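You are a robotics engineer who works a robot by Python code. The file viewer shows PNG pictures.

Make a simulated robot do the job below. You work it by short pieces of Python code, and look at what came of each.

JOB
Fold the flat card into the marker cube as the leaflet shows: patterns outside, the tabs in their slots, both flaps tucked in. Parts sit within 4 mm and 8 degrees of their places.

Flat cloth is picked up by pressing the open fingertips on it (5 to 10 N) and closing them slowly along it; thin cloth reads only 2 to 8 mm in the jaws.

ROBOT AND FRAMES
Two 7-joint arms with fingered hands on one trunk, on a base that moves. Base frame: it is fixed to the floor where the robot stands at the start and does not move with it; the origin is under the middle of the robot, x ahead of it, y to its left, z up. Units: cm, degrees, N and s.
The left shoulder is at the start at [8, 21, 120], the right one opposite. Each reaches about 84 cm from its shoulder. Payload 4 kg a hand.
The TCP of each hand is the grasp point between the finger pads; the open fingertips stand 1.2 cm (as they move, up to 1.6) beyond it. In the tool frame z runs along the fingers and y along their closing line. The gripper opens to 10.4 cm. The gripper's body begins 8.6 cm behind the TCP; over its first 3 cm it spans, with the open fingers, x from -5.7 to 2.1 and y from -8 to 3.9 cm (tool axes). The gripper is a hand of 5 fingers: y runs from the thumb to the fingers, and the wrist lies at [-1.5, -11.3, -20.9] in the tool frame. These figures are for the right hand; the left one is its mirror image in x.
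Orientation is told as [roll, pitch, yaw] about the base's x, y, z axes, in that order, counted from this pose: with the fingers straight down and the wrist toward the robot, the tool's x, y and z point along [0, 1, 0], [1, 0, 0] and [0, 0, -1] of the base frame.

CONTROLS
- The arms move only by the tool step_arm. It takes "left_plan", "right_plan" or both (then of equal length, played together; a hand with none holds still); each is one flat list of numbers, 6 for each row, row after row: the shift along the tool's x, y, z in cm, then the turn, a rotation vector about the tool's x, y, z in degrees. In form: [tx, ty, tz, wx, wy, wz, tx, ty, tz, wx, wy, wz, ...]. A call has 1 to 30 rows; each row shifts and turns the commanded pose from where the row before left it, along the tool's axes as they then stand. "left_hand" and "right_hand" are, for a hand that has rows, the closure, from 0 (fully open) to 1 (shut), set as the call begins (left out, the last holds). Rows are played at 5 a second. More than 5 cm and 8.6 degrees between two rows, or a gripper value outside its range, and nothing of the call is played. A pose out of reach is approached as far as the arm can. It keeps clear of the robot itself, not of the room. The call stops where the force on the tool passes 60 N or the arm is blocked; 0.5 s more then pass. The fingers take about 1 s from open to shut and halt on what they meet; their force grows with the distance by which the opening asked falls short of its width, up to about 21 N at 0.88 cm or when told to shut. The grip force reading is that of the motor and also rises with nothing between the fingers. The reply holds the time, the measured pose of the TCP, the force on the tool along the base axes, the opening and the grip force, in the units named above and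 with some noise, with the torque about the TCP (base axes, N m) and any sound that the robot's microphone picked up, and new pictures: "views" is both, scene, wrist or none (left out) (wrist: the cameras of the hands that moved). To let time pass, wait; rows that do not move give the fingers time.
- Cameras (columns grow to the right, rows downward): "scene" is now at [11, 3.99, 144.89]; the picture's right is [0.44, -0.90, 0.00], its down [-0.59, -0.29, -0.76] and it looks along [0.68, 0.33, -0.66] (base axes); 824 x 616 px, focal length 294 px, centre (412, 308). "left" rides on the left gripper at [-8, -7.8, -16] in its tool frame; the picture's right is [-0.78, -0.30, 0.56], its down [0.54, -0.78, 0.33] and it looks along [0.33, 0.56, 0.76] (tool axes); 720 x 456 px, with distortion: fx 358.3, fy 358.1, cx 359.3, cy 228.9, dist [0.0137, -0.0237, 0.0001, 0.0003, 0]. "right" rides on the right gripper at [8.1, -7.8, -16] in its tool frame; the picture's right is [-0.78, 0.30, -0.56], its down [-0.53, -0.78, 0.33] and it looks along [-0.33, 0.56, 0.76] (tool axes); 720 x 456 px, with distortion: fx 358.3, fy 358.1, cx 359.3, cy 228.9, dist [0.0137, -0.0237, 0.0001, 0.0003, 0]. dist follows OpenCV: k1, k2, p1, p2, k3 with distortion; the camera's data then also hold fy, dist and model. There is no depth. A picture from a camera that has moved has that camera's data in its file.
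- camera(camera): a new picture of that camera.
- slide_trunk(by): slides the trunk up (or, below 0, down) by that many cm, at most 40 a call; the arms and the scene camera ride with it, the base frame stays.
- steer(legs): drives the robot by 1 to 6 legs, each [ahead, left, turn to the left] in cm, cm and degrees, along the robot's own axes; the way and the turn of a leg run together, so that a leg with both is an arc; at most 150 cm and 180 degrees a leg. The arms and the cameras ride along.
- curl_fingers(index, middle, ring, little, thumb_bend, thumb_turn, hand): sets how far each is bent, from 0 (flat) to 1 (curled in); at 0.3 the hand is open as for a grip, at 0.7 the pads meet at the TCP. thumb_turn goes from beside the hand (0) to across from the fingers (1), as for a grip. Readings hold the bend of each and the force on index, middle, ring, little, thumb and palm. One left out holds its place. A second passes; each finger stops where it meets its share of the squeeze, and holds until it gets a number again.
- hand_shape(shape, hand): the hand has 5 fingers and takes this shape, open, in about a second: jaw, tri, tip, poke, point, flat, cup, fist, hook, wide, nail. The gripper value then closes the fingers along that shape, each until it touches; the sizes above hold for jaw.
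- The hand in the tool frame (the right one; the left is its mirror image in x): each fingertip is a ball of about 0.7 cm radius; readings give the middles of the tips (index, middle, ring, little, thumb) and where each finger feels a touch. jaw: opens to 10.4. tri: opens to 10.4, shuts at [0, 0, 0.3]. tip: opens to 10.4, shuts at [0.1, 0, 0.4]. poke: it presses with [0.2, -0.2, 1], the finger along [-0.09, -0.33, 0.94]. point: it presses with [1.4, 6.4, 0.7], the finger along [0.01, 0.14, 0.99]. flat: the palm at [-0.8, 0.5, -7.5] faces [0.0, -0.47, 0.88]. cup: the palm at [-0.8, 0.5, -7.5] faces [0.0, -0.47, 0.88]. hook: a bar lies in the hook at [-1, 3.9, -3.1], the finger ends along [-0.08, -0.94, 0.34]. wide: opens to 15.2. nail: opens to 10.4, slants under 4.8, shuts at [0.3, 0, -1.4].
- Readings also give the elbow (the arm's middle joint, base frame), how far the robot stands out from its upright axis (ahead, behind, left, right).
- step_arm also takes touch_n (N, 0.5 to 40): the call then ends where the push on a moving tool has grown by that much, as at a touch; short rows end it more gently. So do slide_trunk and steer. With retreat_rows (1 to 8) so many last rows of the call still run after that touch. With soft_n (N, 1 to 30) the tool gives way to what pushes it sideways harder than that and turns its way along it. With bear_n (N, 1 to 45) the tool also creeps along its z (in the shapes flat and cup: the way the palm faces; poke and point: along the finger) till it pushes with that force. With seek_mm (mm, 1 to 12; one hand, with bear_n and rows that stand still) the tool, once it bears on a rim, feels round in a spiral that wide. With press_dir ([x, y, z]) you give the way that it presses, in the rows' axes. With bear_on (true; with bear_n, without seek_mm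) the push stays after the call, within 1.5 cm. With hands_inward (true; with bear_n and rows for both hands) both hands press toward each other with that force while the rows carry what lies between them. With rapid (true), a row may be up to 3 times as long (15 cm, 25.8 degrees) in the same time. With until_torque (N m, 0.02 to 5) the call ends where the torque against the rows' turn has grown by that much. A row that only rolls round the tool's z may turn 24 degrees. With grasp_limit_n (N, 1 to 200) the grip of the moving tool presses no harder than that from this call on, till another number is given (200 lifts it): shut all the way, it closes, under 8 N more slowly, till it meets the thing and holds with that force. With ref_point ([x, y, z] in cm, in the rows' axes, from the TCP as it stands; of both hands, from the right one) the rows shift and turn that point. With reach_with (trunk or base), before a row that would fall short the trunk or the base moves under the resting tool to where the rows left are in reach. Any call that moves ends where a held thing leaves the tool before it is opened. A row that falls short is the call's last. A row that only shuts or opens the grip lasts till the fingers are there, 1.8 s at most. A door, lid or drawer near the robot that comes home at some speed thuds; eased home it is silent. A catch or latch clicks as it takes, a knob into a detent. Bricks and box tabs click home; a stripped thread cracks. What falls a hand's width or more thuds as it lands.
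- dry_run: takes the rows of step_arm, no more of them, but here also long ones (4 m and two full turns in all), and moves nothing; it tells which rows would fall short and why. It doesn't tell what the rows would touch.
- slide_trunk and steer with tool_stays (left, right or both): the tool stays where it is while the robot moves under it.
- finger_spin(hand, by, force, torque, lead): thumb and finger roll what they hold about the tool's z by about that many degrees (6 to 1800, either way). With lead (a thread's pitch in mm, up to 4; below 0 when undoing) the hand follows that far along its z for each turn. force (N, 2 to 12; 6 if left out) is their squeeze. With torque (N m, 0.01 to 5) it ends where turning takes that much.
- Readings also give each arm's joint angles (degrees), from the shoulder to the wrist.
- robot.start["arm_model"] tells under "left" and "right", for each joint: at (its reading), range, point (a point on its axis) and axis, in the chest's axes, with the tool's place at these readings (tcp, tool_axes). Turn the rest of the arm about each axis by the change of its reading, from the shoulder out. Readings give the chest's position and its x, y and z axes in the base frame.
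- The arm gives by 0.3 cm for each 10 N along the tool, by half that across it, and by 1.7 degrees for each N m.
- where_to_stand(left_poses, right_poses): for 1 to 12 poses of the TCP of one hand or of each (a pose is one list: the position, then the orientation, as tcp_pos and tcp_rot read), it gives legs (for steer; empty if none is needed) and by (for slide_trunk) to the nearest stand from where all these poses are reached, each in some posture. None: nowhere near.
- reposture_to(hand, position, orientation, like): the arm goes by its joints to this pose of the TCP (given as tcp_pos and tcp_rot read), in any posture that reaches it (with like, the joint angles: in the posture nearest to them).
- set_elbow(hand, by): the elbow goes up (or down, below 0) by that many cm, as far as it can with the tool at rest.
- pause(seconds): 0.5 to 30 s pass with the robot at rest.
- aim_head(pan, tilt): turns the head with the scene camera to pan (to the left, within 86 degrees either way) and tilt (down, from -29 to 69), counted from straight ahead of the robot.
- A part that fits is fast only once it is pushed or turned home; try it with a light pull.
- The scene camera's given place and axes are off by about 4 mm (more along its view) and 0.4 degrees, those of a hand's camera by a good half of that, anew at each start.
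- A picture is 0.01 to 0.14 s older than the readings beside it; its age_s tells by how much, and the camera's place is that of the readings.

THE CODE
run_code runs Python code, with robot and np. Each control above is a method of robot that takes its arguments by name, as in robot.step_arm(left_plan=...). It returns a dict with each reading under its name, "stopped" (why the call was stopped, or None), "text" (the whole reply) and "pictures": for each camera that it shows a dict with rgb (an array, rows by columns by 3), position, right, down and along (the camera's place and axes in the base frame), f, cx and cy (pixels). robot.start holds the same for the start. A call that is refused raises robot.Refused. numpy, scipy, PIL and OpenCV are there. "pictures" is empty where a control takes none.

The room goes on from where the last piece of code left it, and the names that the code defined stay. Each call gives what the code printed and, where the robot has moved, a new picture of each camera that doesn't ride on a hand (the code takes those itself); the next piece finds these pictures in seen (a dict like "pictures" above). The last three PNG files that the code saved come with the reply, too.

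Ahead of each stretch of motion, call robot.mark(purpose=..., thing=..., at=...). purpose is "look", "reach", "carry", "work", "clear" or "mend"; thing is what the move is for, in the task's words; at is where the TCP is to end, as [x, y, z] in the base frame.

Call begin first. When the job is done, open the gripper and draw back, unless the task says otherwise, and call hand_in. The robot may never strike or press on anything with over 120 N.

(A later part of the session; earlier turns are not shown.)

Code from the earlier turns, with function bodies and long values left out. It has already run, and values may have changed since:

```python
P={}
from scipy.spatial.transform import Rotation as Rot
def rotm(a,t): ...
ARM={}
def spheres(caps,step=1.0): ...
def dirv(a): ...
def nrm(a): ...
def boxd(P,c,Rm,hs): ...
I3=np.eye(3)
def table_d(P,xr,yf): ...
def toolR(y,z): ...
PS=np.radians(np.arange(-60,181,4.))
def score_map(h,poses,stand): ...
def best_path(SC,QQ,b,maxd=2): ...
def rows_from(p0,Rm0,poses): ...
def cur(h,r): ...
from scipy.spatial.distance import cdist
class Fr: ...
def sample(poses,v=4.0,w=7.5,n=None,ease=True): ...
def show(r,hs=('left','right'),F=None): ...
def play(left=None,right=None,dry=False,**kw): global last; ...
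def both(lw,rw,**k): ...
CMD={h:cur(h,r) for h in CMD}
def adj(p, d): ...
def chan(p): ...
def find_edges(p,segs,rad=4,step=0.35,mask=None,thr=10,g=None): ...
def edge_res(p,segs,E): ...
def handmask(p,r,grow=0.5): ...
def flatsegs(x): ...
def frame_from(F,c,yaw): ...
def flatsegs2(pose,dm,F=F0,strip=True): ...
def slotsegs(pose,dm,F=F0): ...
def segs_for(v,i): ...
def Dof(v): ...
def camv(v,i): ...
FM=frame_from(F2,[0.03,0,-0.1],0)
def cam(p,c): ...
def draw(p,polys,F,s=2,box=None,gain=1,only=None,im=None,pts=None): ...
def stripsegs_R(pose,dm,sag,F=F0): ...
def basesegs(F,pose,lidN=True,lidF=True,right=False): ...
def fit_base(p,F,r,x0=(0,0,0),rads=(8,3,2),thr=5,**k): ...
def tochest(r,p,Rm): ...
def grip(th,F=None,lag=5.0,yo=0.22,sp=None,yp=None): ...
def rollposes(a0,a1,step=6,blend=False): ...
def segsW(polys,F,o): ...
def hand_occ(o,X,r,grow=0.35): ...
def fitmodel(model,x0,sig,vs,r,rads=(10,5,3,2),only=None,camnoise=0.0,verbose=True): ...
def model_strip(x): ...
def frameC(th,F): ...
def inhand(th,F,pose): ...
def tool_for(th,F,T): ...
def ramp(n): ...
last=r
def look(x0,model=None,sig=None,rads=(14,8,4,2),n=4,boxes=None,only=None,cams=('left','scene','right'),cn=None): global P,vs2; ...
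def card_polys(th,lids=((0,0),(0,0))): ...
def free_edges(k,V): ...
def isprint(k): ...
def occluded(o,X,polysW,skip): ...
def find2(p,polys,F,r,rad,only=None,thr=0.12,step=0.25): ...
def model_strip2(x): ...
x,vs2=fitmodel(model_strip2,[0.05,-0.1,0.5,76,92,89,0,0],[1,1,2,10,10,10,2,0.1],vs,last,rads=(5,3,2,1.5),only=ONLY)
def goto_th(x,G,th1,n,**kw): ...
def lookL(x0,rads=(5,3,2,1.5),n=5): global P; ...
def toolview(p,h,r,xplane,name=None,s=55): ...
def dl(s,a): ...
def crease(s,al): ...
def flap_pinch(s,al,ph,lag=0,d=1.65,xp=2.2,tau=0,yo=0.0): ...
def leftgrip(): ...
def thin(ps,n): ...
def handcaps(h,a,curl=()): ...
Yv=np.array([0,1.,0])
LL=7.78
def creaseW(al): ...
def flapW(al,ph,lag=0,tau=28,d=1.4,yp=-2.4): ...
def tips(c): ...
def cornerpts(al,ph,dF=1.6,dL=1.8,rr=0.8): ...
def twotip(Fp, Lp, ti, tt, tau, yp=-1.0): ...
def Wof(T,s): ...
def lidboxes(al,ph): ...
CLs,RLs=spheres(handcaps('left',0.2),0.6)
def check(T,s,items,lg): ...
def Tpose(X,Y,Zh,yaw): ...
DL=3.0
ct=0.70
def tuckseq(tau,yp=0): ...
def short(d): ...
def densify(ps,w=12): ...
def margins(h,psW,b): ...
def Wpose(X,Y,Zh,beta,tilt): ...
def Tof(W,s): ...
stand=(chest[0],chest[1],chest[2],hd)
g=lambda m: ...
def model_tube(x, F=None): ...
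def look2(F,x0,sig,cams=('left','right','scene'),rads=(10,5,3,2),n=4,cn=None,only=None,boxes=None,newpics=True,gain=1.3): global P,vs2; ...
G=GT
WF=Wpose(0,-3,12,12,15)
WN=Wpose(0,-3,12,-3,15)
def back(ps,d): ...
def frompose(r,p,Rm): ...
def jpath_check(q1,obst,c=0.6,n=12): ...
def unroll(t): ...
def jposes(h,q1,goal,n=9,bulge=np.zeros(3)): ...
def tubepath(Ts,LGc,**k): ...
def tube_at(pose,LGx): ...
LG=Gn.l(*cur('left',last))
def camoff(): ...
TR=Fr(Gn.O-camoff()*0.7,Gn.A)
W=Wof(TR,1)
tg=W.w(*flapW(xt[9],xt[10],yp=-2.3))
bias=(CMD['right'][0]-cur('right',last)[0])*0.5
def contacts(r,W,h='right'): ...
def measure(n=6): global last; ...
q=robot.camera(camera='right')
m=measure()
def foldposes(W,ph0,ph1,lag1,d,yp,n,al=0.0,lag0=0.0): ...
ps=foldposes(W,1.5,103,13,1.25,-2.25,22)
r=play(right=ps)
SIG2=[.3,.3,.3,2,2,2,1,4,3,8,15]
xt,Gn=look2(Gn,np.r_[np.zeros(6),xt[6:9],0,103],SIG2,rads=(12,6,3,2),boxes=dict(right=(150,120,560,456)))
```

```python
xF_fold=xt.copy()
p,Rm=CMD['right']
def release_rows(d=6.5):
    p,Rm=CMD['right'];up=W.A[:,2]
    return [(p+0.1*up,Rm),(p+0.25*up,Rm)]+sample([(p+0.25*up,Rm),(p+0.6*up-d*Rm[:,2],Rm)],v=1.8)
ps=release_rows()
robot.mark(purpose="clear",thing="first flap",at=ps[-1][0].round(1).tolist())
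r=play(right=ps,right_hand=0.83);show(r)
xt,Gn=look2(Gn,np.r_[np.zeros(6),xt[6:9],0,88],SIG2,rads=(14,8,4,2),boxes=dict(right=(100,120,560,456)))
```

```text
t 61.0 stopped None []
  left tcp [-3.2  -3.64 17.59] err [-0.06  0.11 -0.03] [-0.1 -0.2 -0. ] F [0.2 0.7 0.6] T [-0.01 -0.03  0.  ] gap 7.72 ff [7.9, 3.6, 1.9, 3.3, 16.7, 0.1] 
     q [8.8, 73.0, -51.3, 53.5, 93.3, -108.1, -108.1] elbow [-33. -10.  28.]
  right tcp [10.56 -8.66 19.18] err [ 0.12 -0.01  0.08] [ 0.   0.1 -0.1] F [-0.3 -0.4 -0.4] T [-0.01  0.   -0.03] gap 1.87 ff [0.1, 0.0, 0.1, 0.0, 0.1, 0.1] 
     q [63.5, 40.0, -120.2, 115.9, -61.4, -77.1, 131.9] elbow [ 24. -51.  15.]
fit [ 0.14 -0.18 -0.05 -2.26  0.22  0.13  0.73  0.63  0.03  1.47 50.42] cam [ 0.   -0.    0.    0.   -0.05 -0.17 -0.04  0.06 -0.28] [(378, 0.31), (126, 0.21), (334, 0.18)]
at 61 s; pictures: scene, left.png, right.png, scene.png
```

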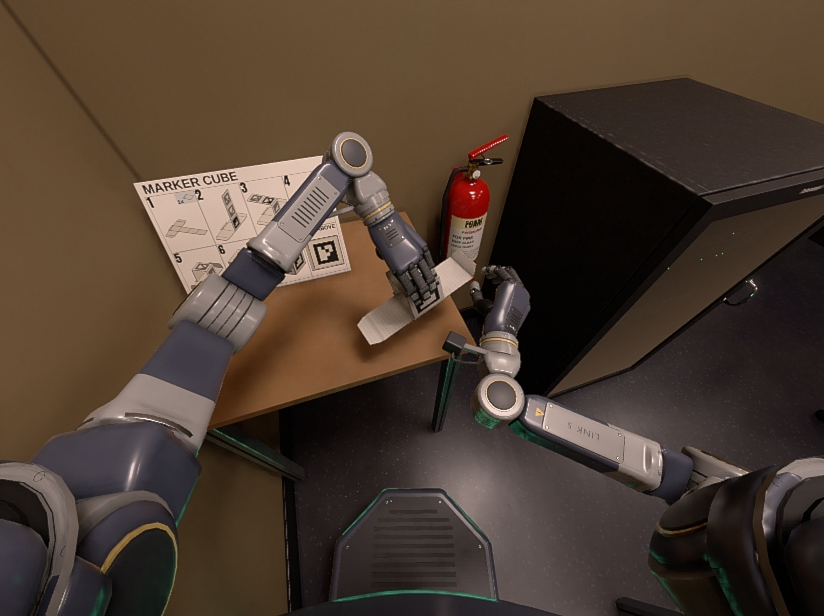

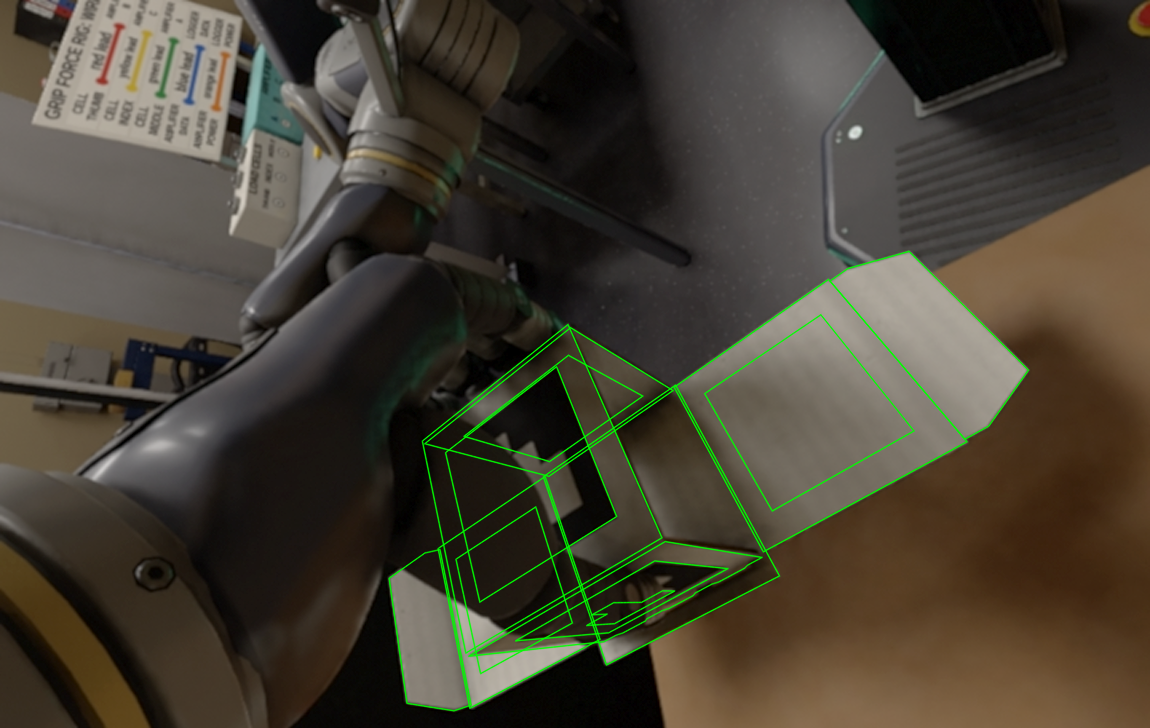

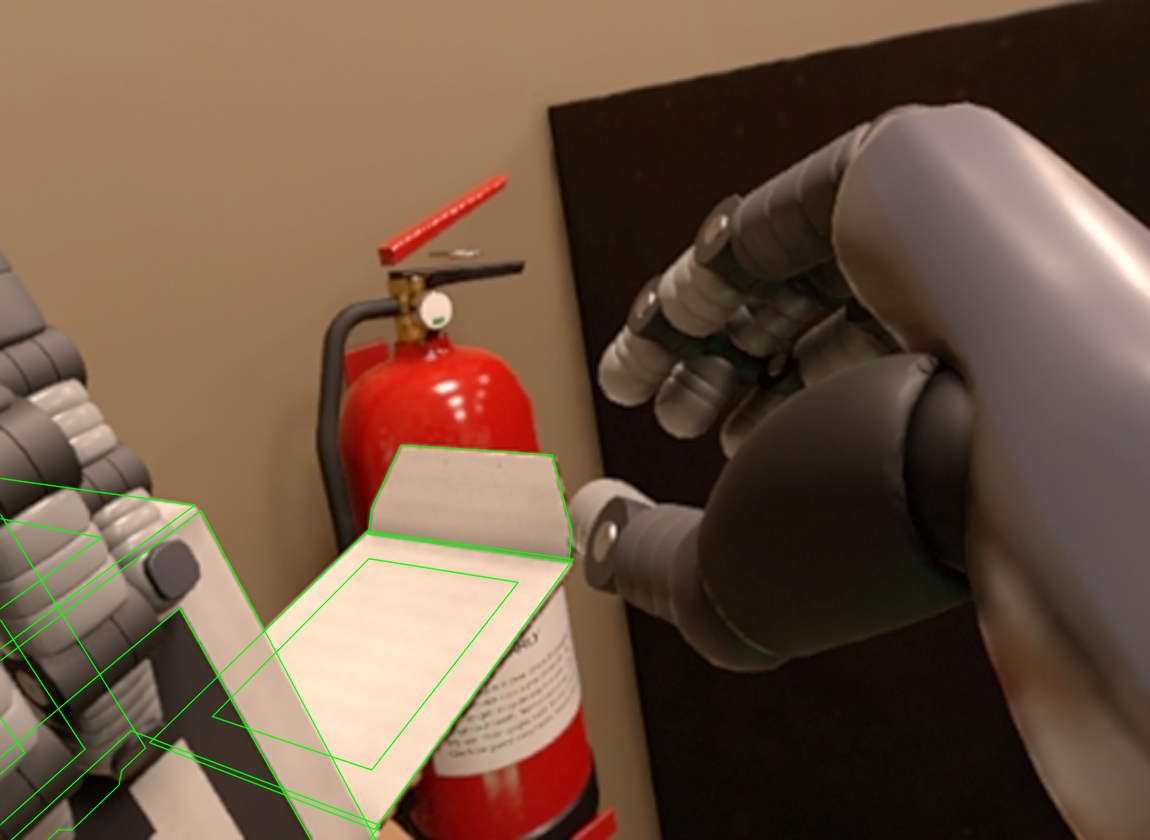

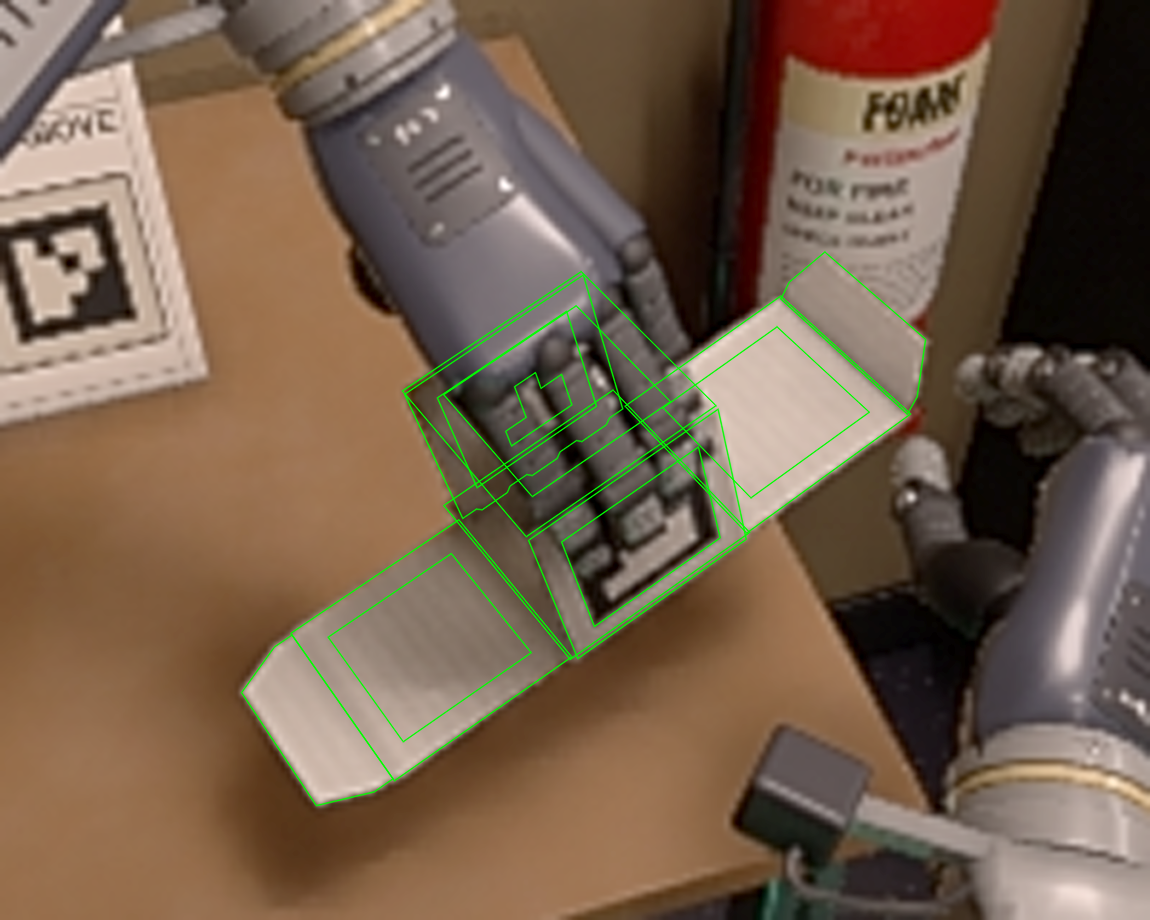

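```python
import time
names=[k for k,v in globals().items() if callable(v) and getattr(v,'__module__',None) in ('__main__',None,'builtins') and not k.startswith('_')]
print(LL,DL,ct,SIG2,xt)
xt2,Gn2=look2(Gn,np.r_[np.zeros(6),xt[6:]],SIG2)
print(xt2.round(2))
```

```text
7.78 3.0 0.7 [0.3, 0.3, 0.3, 2, 2, 2, 1, 4, 3, 8, 15] [ 0.14 -0.18 -0.05 -2.26  0.22  0.13  0.73  0.63  0.03  1.47 50.42]
fit [ 0.    0.   -0.   -0.01  0.   -0.    0.72  0.61  0.05  1.5  50.33] cam [ 0.   -0.    0.    0.   -0.05 -0.17 -0.04  0.06 -0.28] [(378, 0.31), (126, 0.22), (335, 0.17)]
[ 0.    0.   -0.   -0.01  0.   -0.    0.72  0.61  0.05  1.5  50.33]
at 61 s; pictures: left.png, right.png, scene.png
```

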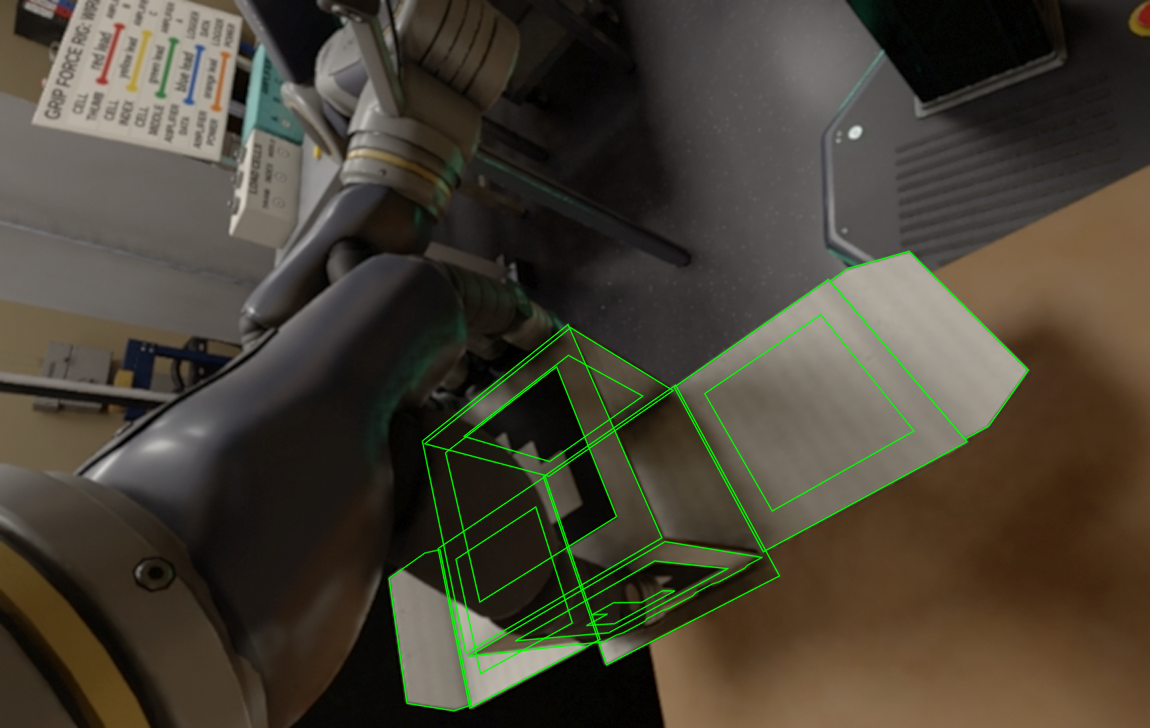

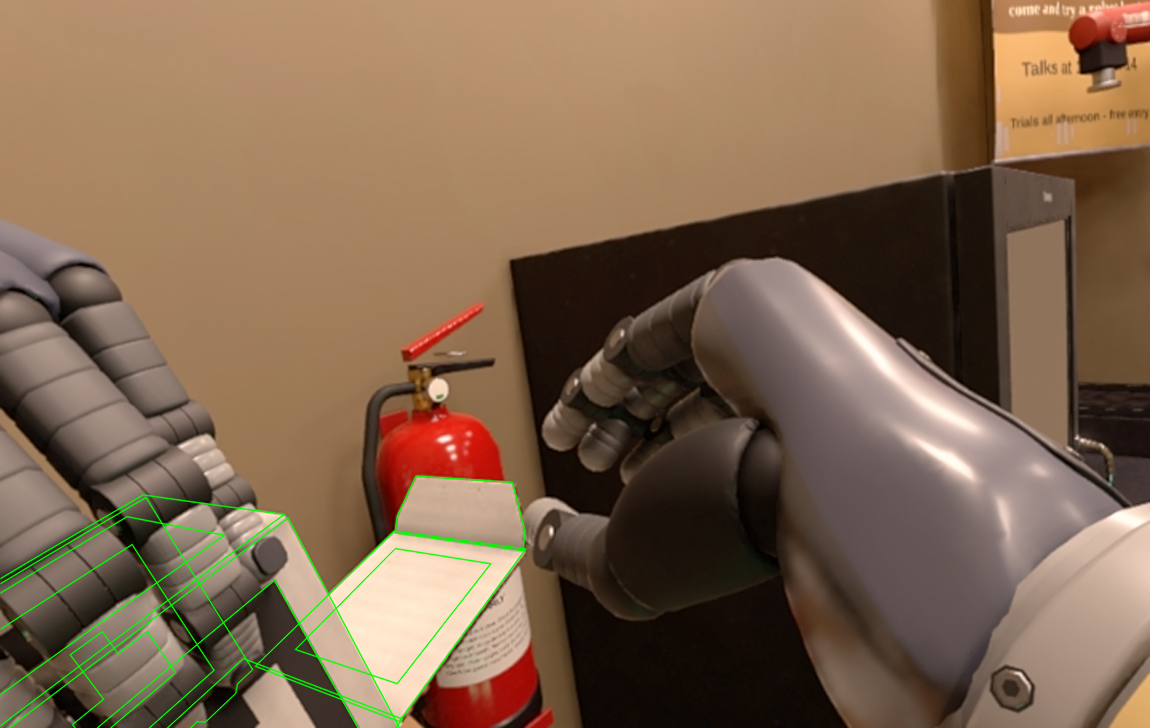

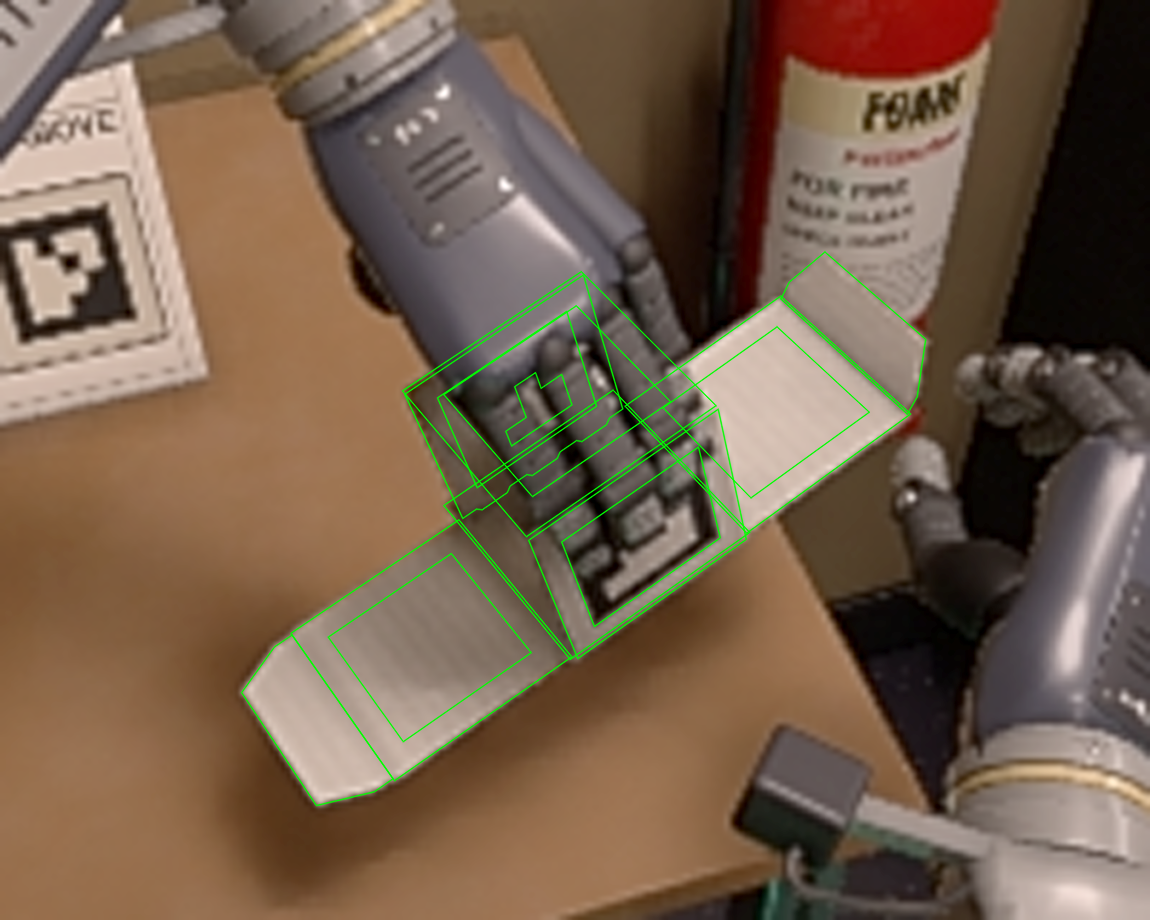

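```python
print(ARM['right']['rng'].tolist(), stand, len(PS))
def tippair(c,role):
    ti,tt=tips(c)
    return (ti,tt) if role==0 else (tt,ti)     # (flap tip, lid tip)
def pairpose(Lp,th,c,role,tau,yp):
    # lid-side tip at Lp, the line to the flap-side tip at angle th in the profile plane
    tF,tL=tippair(c,role);e=dirv(th);t=np.radians(tau);z=Yv*np.cos(t)+nrm(th)*np.sin(t)
    Rm=toolR(e if role==0 else -e,z);w=Rm@(tF-tL);ang=np.arctan2(w[2],w[0])-np.radians(th);Rm=rotm([0,1,0],ang)@Rm
    return Lp+yp*Yv-Rm@tL,Rm
def spacing(c,role,tau):
    tF,tL=tippair(c,role);p,Rm=pairpose(np.zeros(3),0,c,role,tau,0);w=Rm@(tF-tL);return w[0]
def corner(al,ph,dF,s,rr=0.82):
    a=np.radians(ph);u=dF*np.cos(a)+rr*np.sin(a);v=dF*np.sin(a)-rr*np.cos(a)
    du=np.sqrt(s*s-(v+rr)**2);dL=du-u
    return creaseW(al)-dL*dirv(al)-rr*nrm(al), al+np.degrees(np.arctan2(v+rr,du)), dL
SEQ=[(-10,35,1.9),(0,35,1.9),(20,42,1.9),(38,52,1.9),(50,78,1.7),(58,100,1.5),(64,108,1.4),(74,106,1.35)]
def tuck2(c,role,tau,yp):
    s=spacing(c,role,tau);out=[]
    for al,ph,dF in SEQ:
        Lp,th,dL=corner(al,ph,dF,s);out.append((pairpose(Lp,th,c,role,tau,yp),c,max(al,0),max(ph,50)))
    out.append((pairpose(creaseW(90)-2.3*dirv(90)-0.82*nrm(90),97,c,role,tau,yp),c,90,90))
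    return out
for al,ph,dF in SEQ: print(al,ph,[np.round(v,2) for v in corner(al,ph,dF,4.26)])
t0=time.time();res=[]
for role in (0,1):
  for tau in (15,35,55,75,90,105,120):
    sq=tuck2(0.745,role,tau,0)
    for beta in (-60,-45,-30,-15,0,15,30):
      for tilt in (0,15,30):
        Wx=Wpose(0,-3,14,beta,tilt);ps=[FM.l(*Wx.w(*q[0])) for q in sq];o=score_map('right',ps,stand)
        if o is None: continue
        res.append((role,tau,beta,tilt,best_path(o[0],o[1],0)[0],best_path(o[0],o[1],1)[0]))
res=np.array(res);print(time.time()-t0)
for role in (0,1):
  for b in (0,1):
    print('role',role,'branch',b)
    for tau in (15,35,55,75,90,105,120):
        print(tau,[ [int(x) for x in res[(res[:,0]==role)&(res[:,1]==tau)&(res[:,3]==tl)][:,4+b]] for tl in (0,15,30)])
```

```text
[[-107.0, 107.0], [-66.0, 124.0], [-147.0, 147.0], [2.0, 147.0], [-164.0, 164.0], [-115.0, 115.0], [-172.0, 172.0]] (np.float64(-18.254992312637462), np.float64(-52.501901322737794), np.float64(37.81788134158978), np.float64(-18.365412457090514)) 61
-10 35 [array([ 9.5,  0. , -1.8]), np.float64(6.9), np.float64(2.05)]
0 35 [array([ 9.73,  0.  , -0.82]), np.float64(16.9), np.float64(2.05)]
20 42 [array([9.68, 0.  , 1.19]), np.float64(40.36), np.float64(2.03)]
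38 52 [array([9.03, 0.  , 2.89]), np.float64(63.18), np.float64(2.04)]
50 78 [array([8.07, 0.  , 3.58]), np.float64(82.88), np.float64(2.42)]
58 100 [array([7.26, 0.  , 3.67]), np.float64(92.94), np.float64(2.95)]
64 108 [array([6.76, 0.  , 3.78]), np.float64(98.37), np.float64(3.17)]
74 106 [array([6.07, 0.  , 4.23]), np.float64(107.38), np.float64(3.14)]
3.945091485977173
role 0 branch 0
15 [[-19, -8, 10, 26, 39, 43, 43], [-19, -1, 17, 28, 42, 45, 45], [-12, 5, 21, 32, 38, 48, 47]]
35 [[-19, -12, 2, 19, 32, 37, 16], [-18, -4, 12, 25, 34, 41, 21], [-7, 9, 21, 30, 38, 44, 26]]
55 [[-6, 0, 8], [-26, -11, 1, 9, 14], [-8, 3, 14, 20, 21, 12]]
75 [[], [], [-10, -2, -2]]
90 [[], [], [-11, -17]]
105 [[], [], [-20]]
120 [[], [], []]
role 0 branch 1
15 [[-1000, -1000, -1000, -1000, -1, 9, 20], [-19, -6, -1000, -83, -4, 3, 12], [-12, 5, 3, -7, -12, -2, 5]]
35 [[-1000, -1000, -1000, 3, 13, 23, 15], [-1000, -1000, -76, 0, 10, 18, 18], [-7, -5, -80, -6, 5, 12, 17]]
55 [[-6, 0, 8], [-1000, -73, 0, 6, 11], [-12, -74, -1, 11, 12, 9]]
75 [[], [], [-70, -21, -6]]
90 [[], [], [-12, -17]]
105 [[], [], [-20]]
120 [[], [], []]
role 1 branch 0
15 [[-1000, -1000, -1000, -6, 20, 38, 21], [-6, -2, -1000, -1000, 19, 26, 31], [-6, -4, -1000, 16, 19, 16, 26]]
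35 [[-1000, -1000, -18, 21, 39, 23], [-8, -1000, -19, 20, 35, 32], [-10, -1000, -15, 23, 34, 37, 13]]
55 [[-1000, -1000, -3, 32, 14], [-1000, -1000, -3, 38, 27], [-1000, -1000, -5, 30, 34, 12]]
75 [[-1000, -9, 21, 1], [-1000, -8, 31, 21], [-1000, -8, 25, 26, 10]]
90 [[-18, 19, 1], [-17, 21, 25], [-1000, 8, 22, 18]]
105 [[-3, 9], [-2, 29, 9], [-10, 19, 17]]
120 [[16, -1], [17, 22], [3, 14, 11]]
role 1 branch 1
15 [[5, 8, 4, 2, 5, 14, 19], [5, 11, -2, -11, 4, 11, 24], [5, 14, 17, 4, 2, 9, 25]]
35 [[10, 1, 0, 10, 22, 20], [10, -6, -15, 6, 19, 26], [12, -1000, -15, 3, 13, 24, 12]]
55 [[-5, -3, -3, 20, 13], [-17, -80, -3, 12, 22], [-1000, -1000, -5, 5, 18, 10]]
75 [[-7, -9, 16, 0], [-1000, -8, 8, 17], [-1000, -10, 1, 16, 9]]
90 [[-18, 12, 1], [-17, 3, 19], [-52, -1, 16, 15]]
105 [[-3, 7], [-2, 19, 8], [-10, 17, 17]]
120 [[18, -2], [13, 18], [3, 13, 8]]
at 61 s; pictures: none, as the robot has not moved
```

```python
LGc=Gn.l(*CMD['left'])
def Wp(X,Y,Zh,beta,tilt,roll=0):
    W_=Wpose(X,Y,Zh,beta,tilt);c=W_.w([0,0,4.]);A=W_.A@rotm([1,0,0],np.radians(roll));return Fr(c-A@np.array([0,0,4.]),A)
def lmargin(Wx,s,b=1):
    o=score_map('left',[FM.l(*Tof(Wx,s).w(*LGc))],stand)
    if o is None: return -99,None
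    j=o[0][0,b].argmax();return o[0][0,b,j],o[1][0,b,j]
def rmargin(Wx,ps,b=1):
    o=score_map('right',[FM.l(*Wx.w(*q)) for q in ps],stand)
    if o is None: return -99,None
    v_,path=best_path(o[0],o[1],b);return v_,(o[1][np.arange(len(path)),b,path],path)
print('now',lmargin(WF,1),'WN',lmargin(WN,-1))
SQ={tau:[q[0] for q in tuck2(0.745,0,tau,0)] for tau in (20,25,30,35,40,45)}
rng=np.random.default_rng(0)
def search(s,b,n=2500,x0=None,sg=None):
    lo=np.array([-14,-16,10,-20,-10,-25]);hi=np.array([14,10,26,40,25,25]);best=[]
    for i in range(n):
        if i<n//3 or not best: x=rng.uniform(lo,hi)
        else:
            x=np.clip(best[rng.integers(min(6,len(best)))][1]+rng.normal(size=6)*(hi-lo)*0.08,lo,hi)
        Wx=Wp(*x);ml,_=lmargin(Wx,s)
        if ml<12: continue
        tau=rng.choice(list(SQ));mr,_=rmargin(Wx,SQ[tau],b)
        best.append((min(ml+5,mr),x,tau,ml,mr));best.sort(key=lambda q:-q[0]);best=best[:20]
    return best
for s in (-1,1):
    B=search(s,1)
    print('s',s)
    for q in B[:6]: print(round(q[0],1),q[1].round(),q[2],round(q[3]),round(q[4]))
    Wx=Wp(*B[0][1]);print(lmargin(Wx,s)[1].round());Q,pa=rmargin(Wx,SQ[B[0][2]])[1];print(Q.round(),np.degrees(PS[pa]).round())
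```

```text
now (np.float64(25.575128533363568), array([  14.29,   93.03,  -95.09,   52.41,  135.18,  -89.42, -119.2 ])) WN (np.float64(32.04195306320821), array([ 16.69,  91.96, -90.63,  95.43,  53.29, -80.63, 101.29]))
s -1
33.4 [  3.  10.  19.   6.   5. -11.] 35 31 33
32.9 [  1.   9.  19.   6.   1. -11.] 40 28 33
32.6 [  3.   8.  20.   1.   5. -12.] 40 28 33
32.0 [  1.   9.  16.   2.   4. -13.] 40 30 32
31.8 [-11.  10.  17.  20.   2. -10.] 30 27 33
31.7 [  3.   8.  17.  -0.   1. -13.] 40 29 32
[-38.  92.  59.  33. -74. -84.  31.]
[[  17.   52.  -96.   52.  -64.  -74. -131.]
 [  19.   56. -102.   51.  -68.  -74. -131.]
 [  23.   60. -107.   47.  -85.  -71. -132.]
 [  26.   65. -107.   44. -103.  -67. -133.]
 [  27.   71. -108.   43. -118.  -65. -134.]
 [  28.   73. -108.   43. -127.  -63. -135.]
 [  28.   76. -111.   44. -127.  -63. -136.]
 [  28.   81. -113.   45. -131.  -62. -138.]
 [  28.   76. -107.   49. -127.  -59. -138.]] [ 76.  84.  92.  96. 100. 100. 104. 108. 100.]
s 1
30.2 [-2. -7. 26. 40.  7. -7.] 20 25 31
29.9 [-6. -8. 25. 40.  4. -9.] 25 25 30
29.7 [ -3.  -9.  24.  39.   2. -12.] 20 25 30
29.6 [-6. -9. 26. 40.  5. -5.] 25 25 30
29.5 [ -6. -10.  25.  40.   4.  -7.] 25 26 30
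29.4 [ -3.  -4.  23.  40.   6. -10.] 20 25 29
[ 23.  98. -73.  67. 131. -90. -73.]
[[  54.   62. -110.   97.  -74.  -41. -134.]
 [  52.   65. -111.   93.  -84.  -44. -129.]
 [  49.   71. -112.   85. -103.  -52. -124.]
 [  45.   78. -113.   78. -115.  -62. -126.]
 [  43.   82. -113.   73. -126.  -68. -130.]
 [  41.   86. -115.   72. -129.  -71. -134.]
 [  41.   87. -114.   72. -132.  -72. -136.]
 [  40.   91. -116.   72. -133.  -73. -141.]
 [  44.   86. -111.   79. -132.  -66. -137.]] [ 80.  84.  92. 100. 104. 108. 108. 112. 104.]
at 61 s; pictures: none, as the robot has not moved
```

```python
def search2(s,b,SQ,n=1800,lo=(-10,-12,11,-20,0,-15),hi=(10,8,22,35,25,15)):
    lo=np.array(lo,float);hi=np.array(hi,float);best=[]
    for i in range(n):
        if i<n//3 or not best: x=rng.uniform(lo,hi)
        else: x=np.clip(best[rng.integers(min(6,len(best)))][1]+rng.normal(size=6)*(hi-lo)*0.08,lo,hi)
        Wx=Wp(*x);ml,_=lmargin(Wx,s)
        if ml<15: continue
        tau=rng.choice(list(SQ));mr,_=rmargin(Wx,SQ[tau],b)
        best.append((min(ml+10,mr),x,tau,ml,mr));best.sort(key=lambda q:-q[0]);best=best[:20]
    return best
SQ1={tau:[q[0] for q in tuck2(0.745,1,tau,0)] for tau in (30,45,60,75,90,105)}
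for nm,SQx,b in (('role1 b1',SQ1,1),('role1 b0',SQ1,0),('role0 b0',SQ,0)):
  for s in (-1,1):
    B=search2(s,b,SQx)
    print(nm,'s',s)
    for q in B[:3]: print('  ',round(q[0],1),q[1].round(),q[2],round(q[3]),round(q[4]))
    Wx=Wp(*B[0][1]);print('   left',lmargin(Wx,s)[1].round());Q,pa=rmargin(Wx,SQx[B[0][2]],b)[1];print(Q[[0,4,7]].round(),np.degrees(PS[pa]).round())
```

```text
role1 b1 s -1
   30.6 [-6. -2. 17. 16. 22. 10.] 30 21 31
   30.5 [-9. -1. 13. 16. 21. 11.] 30 22 31
   30.5 [-10.  -1.  12.  23.  23.   5.] 30 24 30
   left [ 19. 103. -96. 108.  52. -94. 132.]
[[ 27.  42. -45.  50. 133. -83. 127.]
 [ 26.  40. -39. 100.  59. -78. 139.]
 [ 18.  37. -42. 111.  30. -82. 139.]] [32. 24. 24. 24. 24. 24. 24. 24. 20.]
role1 b1 s 1
   30.1 [-5. -2. 18. 11. 19. 15.] 30 27 30
   30.1 [-2. -1. 19.  9. 17. 15.] 30 25 30
   30.1 [-7. -3. 19. 16. 21. 15.] 30 29 30
   left [  29.   97.  -82.   76.  121.  -86. -106.]
[[ 27.  36. -37.  53. 131. -84. 126.]
 [ 29.  35. -36. 105.  59. -76. 139.]
 [ 19.  33. -39. 116.  29. -80. 140.]] [24. 20. 20. 20. 20. 20. 20. 20. 16.]
role1 b0 s -1
   47.4 [  1.   5.  13. -13.   9.  -4.] 45 37 48
   46.6 [  2.   7.  13. -20.   5.  -7.] 45 37 47
   46.5 [  2.   6.  13. -13.   9.  -6.] 45 37 46
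   left [ 12.  87. -80.  71.  57. -77.  66.]
[[  47.   36.  -80.   53.   -6.   62.  -81.]
 [  48.   68.  -80.   89.  -96.   50.  -16.]
 [  34.   76.  -78.   90. -115.   67.   -4.]] [52. 52. 52. 60. 68. 72. 72. 72. 64.]
role1 b0 s 1
   42.4 [-6. -2. 17. 26. 24. -3.] 30 33 42
   42.2 [-7. -2. 16. 27. 25. -3.] 30 34 42
   41.8 [-7. -2. 16. 28. 24. -6.] 30 32 43
   left [  37.   90.  -83.   75.  131.  -82. -109.]
[[  36.   69.  -99.   52.   -1.   73.  -58.]
 [  38.   76.  -73.   91.  -91.   64.  -30.]
 [  31.   76.  -73.  103. -119.   72.  -22.]] [88. 80. 72. 68. 68. 68. 68. 68. 64.]
role0 b0 s -1
   52.1 [ 9.  8. 15. -2. 24. -2.] 20 43 52
   52.0 [10.  6. 16. -4. 25.  1.] 20 42 53
   52.0 [ 8.  6. 15. -2. 25. -0.] 20 42 52
   left [  6.  81. -69.  64.  45. -72.  78.]
[[ 28.  38. -73.  55.  80.  60.  34.]
 [ 31.  38. -43.  60. -20.  48.  45.]
 [ 32.  40. -42.  66. -45.  47.  49.]] [48. 44. 36. 32. 28. 28. 28. 28. 28.]
role0 b0 s 1
   51.5 [-8. -3. 12. 33. 25. -3.] 20 41 52
   51.1 [-10.  -4.  13.  35.  25.  -3.] 20 42 51
   50.9 [-10.  -4.  14.  35.  24.  -2.] 20 41 51
   left [  46.   81.  -84.   86.  122.  -74. -104.]
[[ 35.  36. -95.  66.  64.  53.  54.]
 [ 33.  47. -78.  61.  -1.  63.  46.]
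 [ 33.  46. -69.  68. -27.  63.  46.]] [56. 56. 56. 56. 56. 60. 56. 48. 40.]
at 61 s; pictures: none, as the robot has not moved
```

```python
pin=[back(flapW(0,0,0,d=1.25,yp=-2.25),7)]+[flapW(0,ph,min(13,ph/2),d=1.25,yp=-2.25) for ph in (0,20,40,60,80,105)]
pin.append(back(pin[-1],6.5))
print('tube centre now FM',FM.l(Gn.w([0,0,4])).round(1),'G origin',FM.l(G.O).round(1))
for (X,Y,Zh,be,ti_) in [(0,-3,12,-3,15),(0,-3,15,-3,15),(0,0,15,-3,15),(0,0,15,3,15),(2,2,15,0,15),(3,3,15,-3,18),(0,2,15,5,20),(0,-3,15,5,20),(0,0,14,3,20)]:
    Wx=Wpose(X,Y,Zh,be,ti_);ml,ql=lmargin(Wx,-1);mp,(Qp,_)=rmargin(Wx,pin,1)
    s_=''
    for tau in (25,35):
        sq=tuck2(0.745,0,tau,0);mt,(Qt,_)=rmargin(Wx,[q[0] for q in sq],0);ck=check(Tof(Wx,-1),-1,sq,LGc)
        s_+=' | tau%d tuck %d clr %s'%(tau,mt,ck.min(0).round(1))
    ckp=check(Tof(Wx,-1),-1,[(q,0.9,0,0) for q in pin],LGc).min(0)[:3].round(1)
    print((X,Y,Zh,be,ti_),'left %d pinch %d'%(ml,mp),ckp,s_)
```

```text
tube centre now FM [-1.2 -3.4 15.6] G origin [ 0.1 -0.1  0. ]
(0, -3, 12, -3, 15) left 32 pinch 24 [ 2.5 10.9  3.1]  | tau25 tuck 35 clr [2.1 2.7 0.2 0.6 0.7] | tau35 tuck 31 clr [2.5 0.2 0.2 0.8 0.7]
(0, -3, 15, -3, 15) left 29 pinch 24 [ 2.5 13.8  3.1]  | tau25 tuck 37 clr [2.1 4.6 0.2 0.6 0.7] | tau35 tuck 34 clr [2.5 1.9 0.2 0.8 0.7]
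(0, 0, 15, -3, 15) left 31 pinch 25 [ 2.5 13.8  3.1]  | tau25 tuck 39 clr [2.1 1.9 0.2 0.6 0.7] | tau35 tuck 35 clr [ 2.5 -1.1  0.2  0.8  0.7]
(0, 0, 15, 3, 15) left 29 pinch 30 [ 2.5 14.   3.1]  | tau25 tuck 43 clr [2.1 1.5 0.2 0.6 0.7] | tau35 tuck 39 clr [ 2.5 -1.7  0.2  0.8  0.7]
(2, 2, 15, 0, 15) left 31 pinch 31 [ 2.5 14.1  3.1]  | tau25 tuck 44 clr [2.1 0.1 0.2 0.6 0.7] | tau35 tuck 37 clr [ 2.5 -3.3  0.2  0.8  0.7]
(3, 3, 15, -3, 18) left 35 pinch 29 [ 2.5 13.5  3.1]  | tau25 tuck 43 clr [ 2.1 -0.4  0.2  0.6  0.7] | tau35 tuck 36 clr [ 2.5 -3.9  0.2  0.8  0.7]
(0, 2, 15, 5, 20) left 32 pinch 32 [ 2.5 13.9  3.1]  | tau25 tuck 46 clr [ 2.1 -0.   0.2  0.6  0.7] | tau35 tuck 39 clr [ 2.5 -3.6  0.2  0.8  0.7]
(0, -3, 15, 5, 20) left 29 pinch 28 [ 2.5 15.2  3.1]  | tau25 tuck 45 clr [2.1 4.1 0.2 0.6 0.7] | tau35 tuck 40 clr [2.5 1.  0.2 0.8 0.7]
(0, 0, 14, 3, 20) left 33 pinch 30 [ 2.5 13.9  3.1]  | tau25 tuck 43 clr [2.1 1.2 0.2 0.6 0.7] | tau35 tuck 39 clr [ 2.5 -1.8  0.2  0.8  0.7]
at 61 s; pictures: none, as the robot has not moved
```

```python
WN=Wpose(0,-3,15.5,3,18);TN=Tof(WN,-1)
def turnposes(T0,T1,sgn,n=8):
    # from T0 to T1, turning about the tube's own Z the way sgn
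    Rz=T0.A.T@T1.A;yaw=np.degrees(np.arctan2(Rz[1,0],Rz[0,0]));yaw=yaw%360 if sgn>0 else -((-yaw)%360)
    E=Rot.from_matrix(T1.A@(T0.A@rotm([0,0,1],np.radians(yaw))).T).as_rotvec();c=np.array([0,0,4.]);out=[]
    for t in np.linspace(0,1,n+1)[1:]:
        A=Rot.from_rotvec(E*t).as_matrix()@T0.A@rotm([0,0,1],np.radians(yaw*t));cc=T0.w(c)*(1-t)+T1.w(c)*t
        out.append(Fr(cc-A@c,A))
    return out,yaw
Ts,yaw=turnposes(Gn,TN,1);print(yaw)
pl_=tubepath(Ts,LGc,v=4,w=8);n=len(pl_);print(n,margins('left',thin(pl_,12),1))
mp,(Qp,_)=rmargin(WN,pin,1);print(mp,Qp.round())
goal=WN.w(*pin[0])
def cardboxes(T,ang):
    # list of (frame, box) for tube, lids and flaps
    out=[(T,(np.array([0,0,4.]),I3,np.array([4.1,3.9,4.1])))]
    for s,(al,ph) in zip((-1,1),ang):
        for b in lidboxes(al,ph): out.append((Wof(T,s),b))
    return out
def checkrows(pls,prs,c,ang,step=1):
    C,Rr=spheres(handcaps('right',c),0.7);out=[]
    for (pl,Rl),(p,Rm) in zip(pls[::step],prs[::step]):
        T=tube_at((pl,Rl),LGc);WL=CLs@Rl.T+pl;Pw=C@Rm.T+p
        out.append([(cdist(Pw,WL)-Rr[:,None]-RLs[None]).min(),(table_d(FM.l(Pw),11.2,-12.3)-Rr).min(),min((boxd(F_.l(Pw),*b)-Rr).min() for F_,b in cardboxes(T,ang))])
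    return np.array(out)
kp=jposes('right',Qp[0],goal,n=9,bulge=np.array([3,-3,0.]))
for q in kp: print(FM.l(q[0]).round(1),end=' ')
pr_=sample(kp,n=n)
print();print(checkrows(pl_,pr_,0.68,((0,0),(1.5,50))).round(1).T)
print(margins('right',thin(pr_,12),1))
play(left=pl_,right=pr_,dry=True);
```

```text
169.38831530896846
23 (28, array([96., 92., 92.]), array([  16.,   93.,  -95.,   55.,  136.,  -87., -113.]), array([ 17.,  95., -87.,  97.,  56., -85., 107.]))
26.72826504011701 [[  63.   36.  -53.  115.   56.  -88.  139.]
 [  48.   37.  -50.  108.   48.  -82.  145.]
 [  39.   36.  -53.  115.   18.  -88.  138.]
 [  25.   27.  -48.  117.  -12.  -88.  123.]
 [  29.   26.  -63.  115.  -31.  -84.  121.]
 [  34.   22.  -75.  112.  -51.  -78.  118.]
 [  45.   19.  -90.  104.  -76.  -70.  118.]
 [  61.   20. -114.  116.  -78.  -79.  113.]]
[10.4 -8.7 19.1] [ 16.7 -10.1  17.1] [ 20.6 -10.9  15.3] [ 22.7 -11.4  13.7] [ 23.1 -11.7  12.8] [ 22.3 -11.6  12.9] [ 20.7 -11.2  14.1] [ 18.6 -10.8  16.6] [ 16.5 -10.7  20.3] 
[[ 7.2  9.2 10.9 12.4 13.4 14.3 15.3 16.4 17.1 17.4 17.8 18.1 18.2 18.4 18.5 18.6 18.4 18.  17.7 17.6 16.2 15.  14.5]
 [16.6 16.1 15.9 15.7 15.7 15.7 15.7 15.8 15.8 15.8 15.8 15.9 15.6 15.  14.4 13.9 13.7 13.5 13.7 14.2 15.1 16.3 16.8]
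 [ 5.2  7.1  9.3 11.5 13.4 14.8 15.1 14.3 13.6 13.1 12.6 11.9 10.5  8.9  7.4  6.1  5.5  5.1  4.4  3.5  2.8  3.7  4.6]]
(27, array([48., 32., 32.]), array([  66.,   39., -120.,  116.,  -59.,  -75.,  132.]), array([ 67.,  39., -58., 115.,  58., -85., 141.]))
dry 23 every row is in reach
left fingertips at the last pose, as now bent (base frame): [[71.4, 29.4, 104.0], [70.8, 30.9, 103.5], [70.2, 32.4, 103.4], [69.5, 34.2, 104.2], [62.5, 26.7, 103.8]]
right fingertips at the last pose, as now bent (base frame): [[65.9, 9.3, 101.1], [64.6, 10.3, 100.6], [63.1, 11.0, 100.3], [61.2, 10.9, 99.9], [65.0, 10.5, 104.1]]
at 61 s; pictures: scene
```

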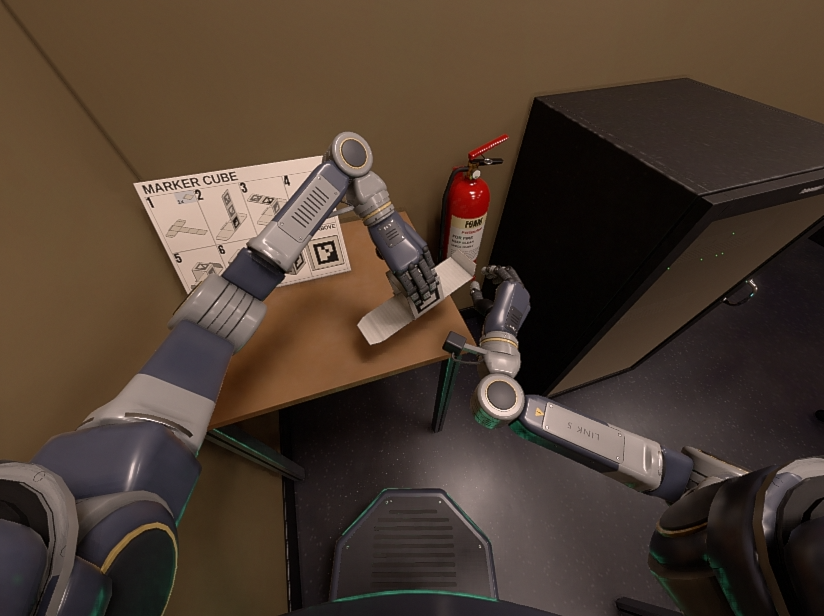

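```python
kp=jposes('right',Qp[0],goal,n=9)
kp=[(0.5*p+0.5*(kp[0][0]*(1-t)+kp[-1][0]*t)+FM.A@np.array([2,-1.5,0])*np.sin(np.pi*t),Rm) for (p,Rm),t in zip(kp,np.linspace(0,1,len(kp)))]
pr_=sample(kp,n=n);ck=checkrows(pl_,pr_,0.68,((0,0),(1.5,50)));print(ck.min(0).round(1),margins('right',thin(pr_,12),1))
d=play(left=pl_,right=pr_,dry=True)
if ck.min()>2 and 'every row' in d['text']:
    robot.mark(purpose='carry',thing='card tube (turn its near flap toward the right hand)',at=pl_[-1][0].tolist())
    r=play(left=pl_,right=pr_,right_hand=0.68);show(r)
    xt,Gn=look2(tube_at(cur('left',r),LG),np.r_[np.zeros(6),xt[6:]],SIG2);print(xt.round(2))
```

```text
[ 6.5 14.8  2.7] (24, array([44., 52., 24.]), array([  66.,   36., -118.,  116.,  -61.,  -74.,  130.]), array([ 60.,  33., -48., 115.,  54., -90., 138.]))
dry 23 every row is in reach
left fingertips at the last pose, as now bent (base frame): [[71.4, 29.4, 104.0], [70.8, 30.9, 103.5], [70.2, 32.4, 103.4], [69.5, 34.2, 104.2], [62.5, 26.7, 103.8]]
right fingertips at the last pose, as now bent (base frame): [[65.8, 9.3, 101.1], [64.6, 10.3, 100.7], [63.1, 11.0, 100.3], [61.2, 10.9, 99.9], [65.0, 10.5, 104.1]]
t 66.0 stopped None []
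  left tcp [-0.42 -3.13 21.93] err [-0.    0.14 -0.12] [ 0.2 -0.2 -0.2] F [ 0.3  0.1 -0.9] T [-0.03 -0.01  0.  ] gap 7.69 ff [8.7, 3.6, 1.6, 1.1, 15.2, 0.1] 
     q [-0.1, 58.0, -44.7, 97.2, 12.6, -109.0, 73.5] elbow [-29. -15.  21.]
  right tcp [ 16.53 -10.77  20.38] err [ 0.05 -0.09  0.04] [-0.2  0.5  0. ] F [-0.5  0.7  0.2] T [0.03 0.02 0.03] gap 3.35 ff [0.0, 0.0, 0.0, 0.0, 0.0, 0.0] 
     q [54.9, 30.4, -40.2, 115.0, 52.2, -94.2, 135.0] elbow [ 18. -49.  11.]
fit [ 0.05 -0.11  0.17 -0.31 -0.49  0.29  0.68  0.03  0.58  1.21 51.13] cam [-0.    0.   -0.    0.03 -0.16  0.2   0.23 -0.03 -0.  ] [(365, 0.24), (274, 0.21), (461, 0.2)]
[ 0.05 -0.11  0.17 -0.31 -0.49  0.29  0.68  0.03  0.58  1.21 51.13]
at 66 s; pictures: scene, left.png, right.png, scene.png
```

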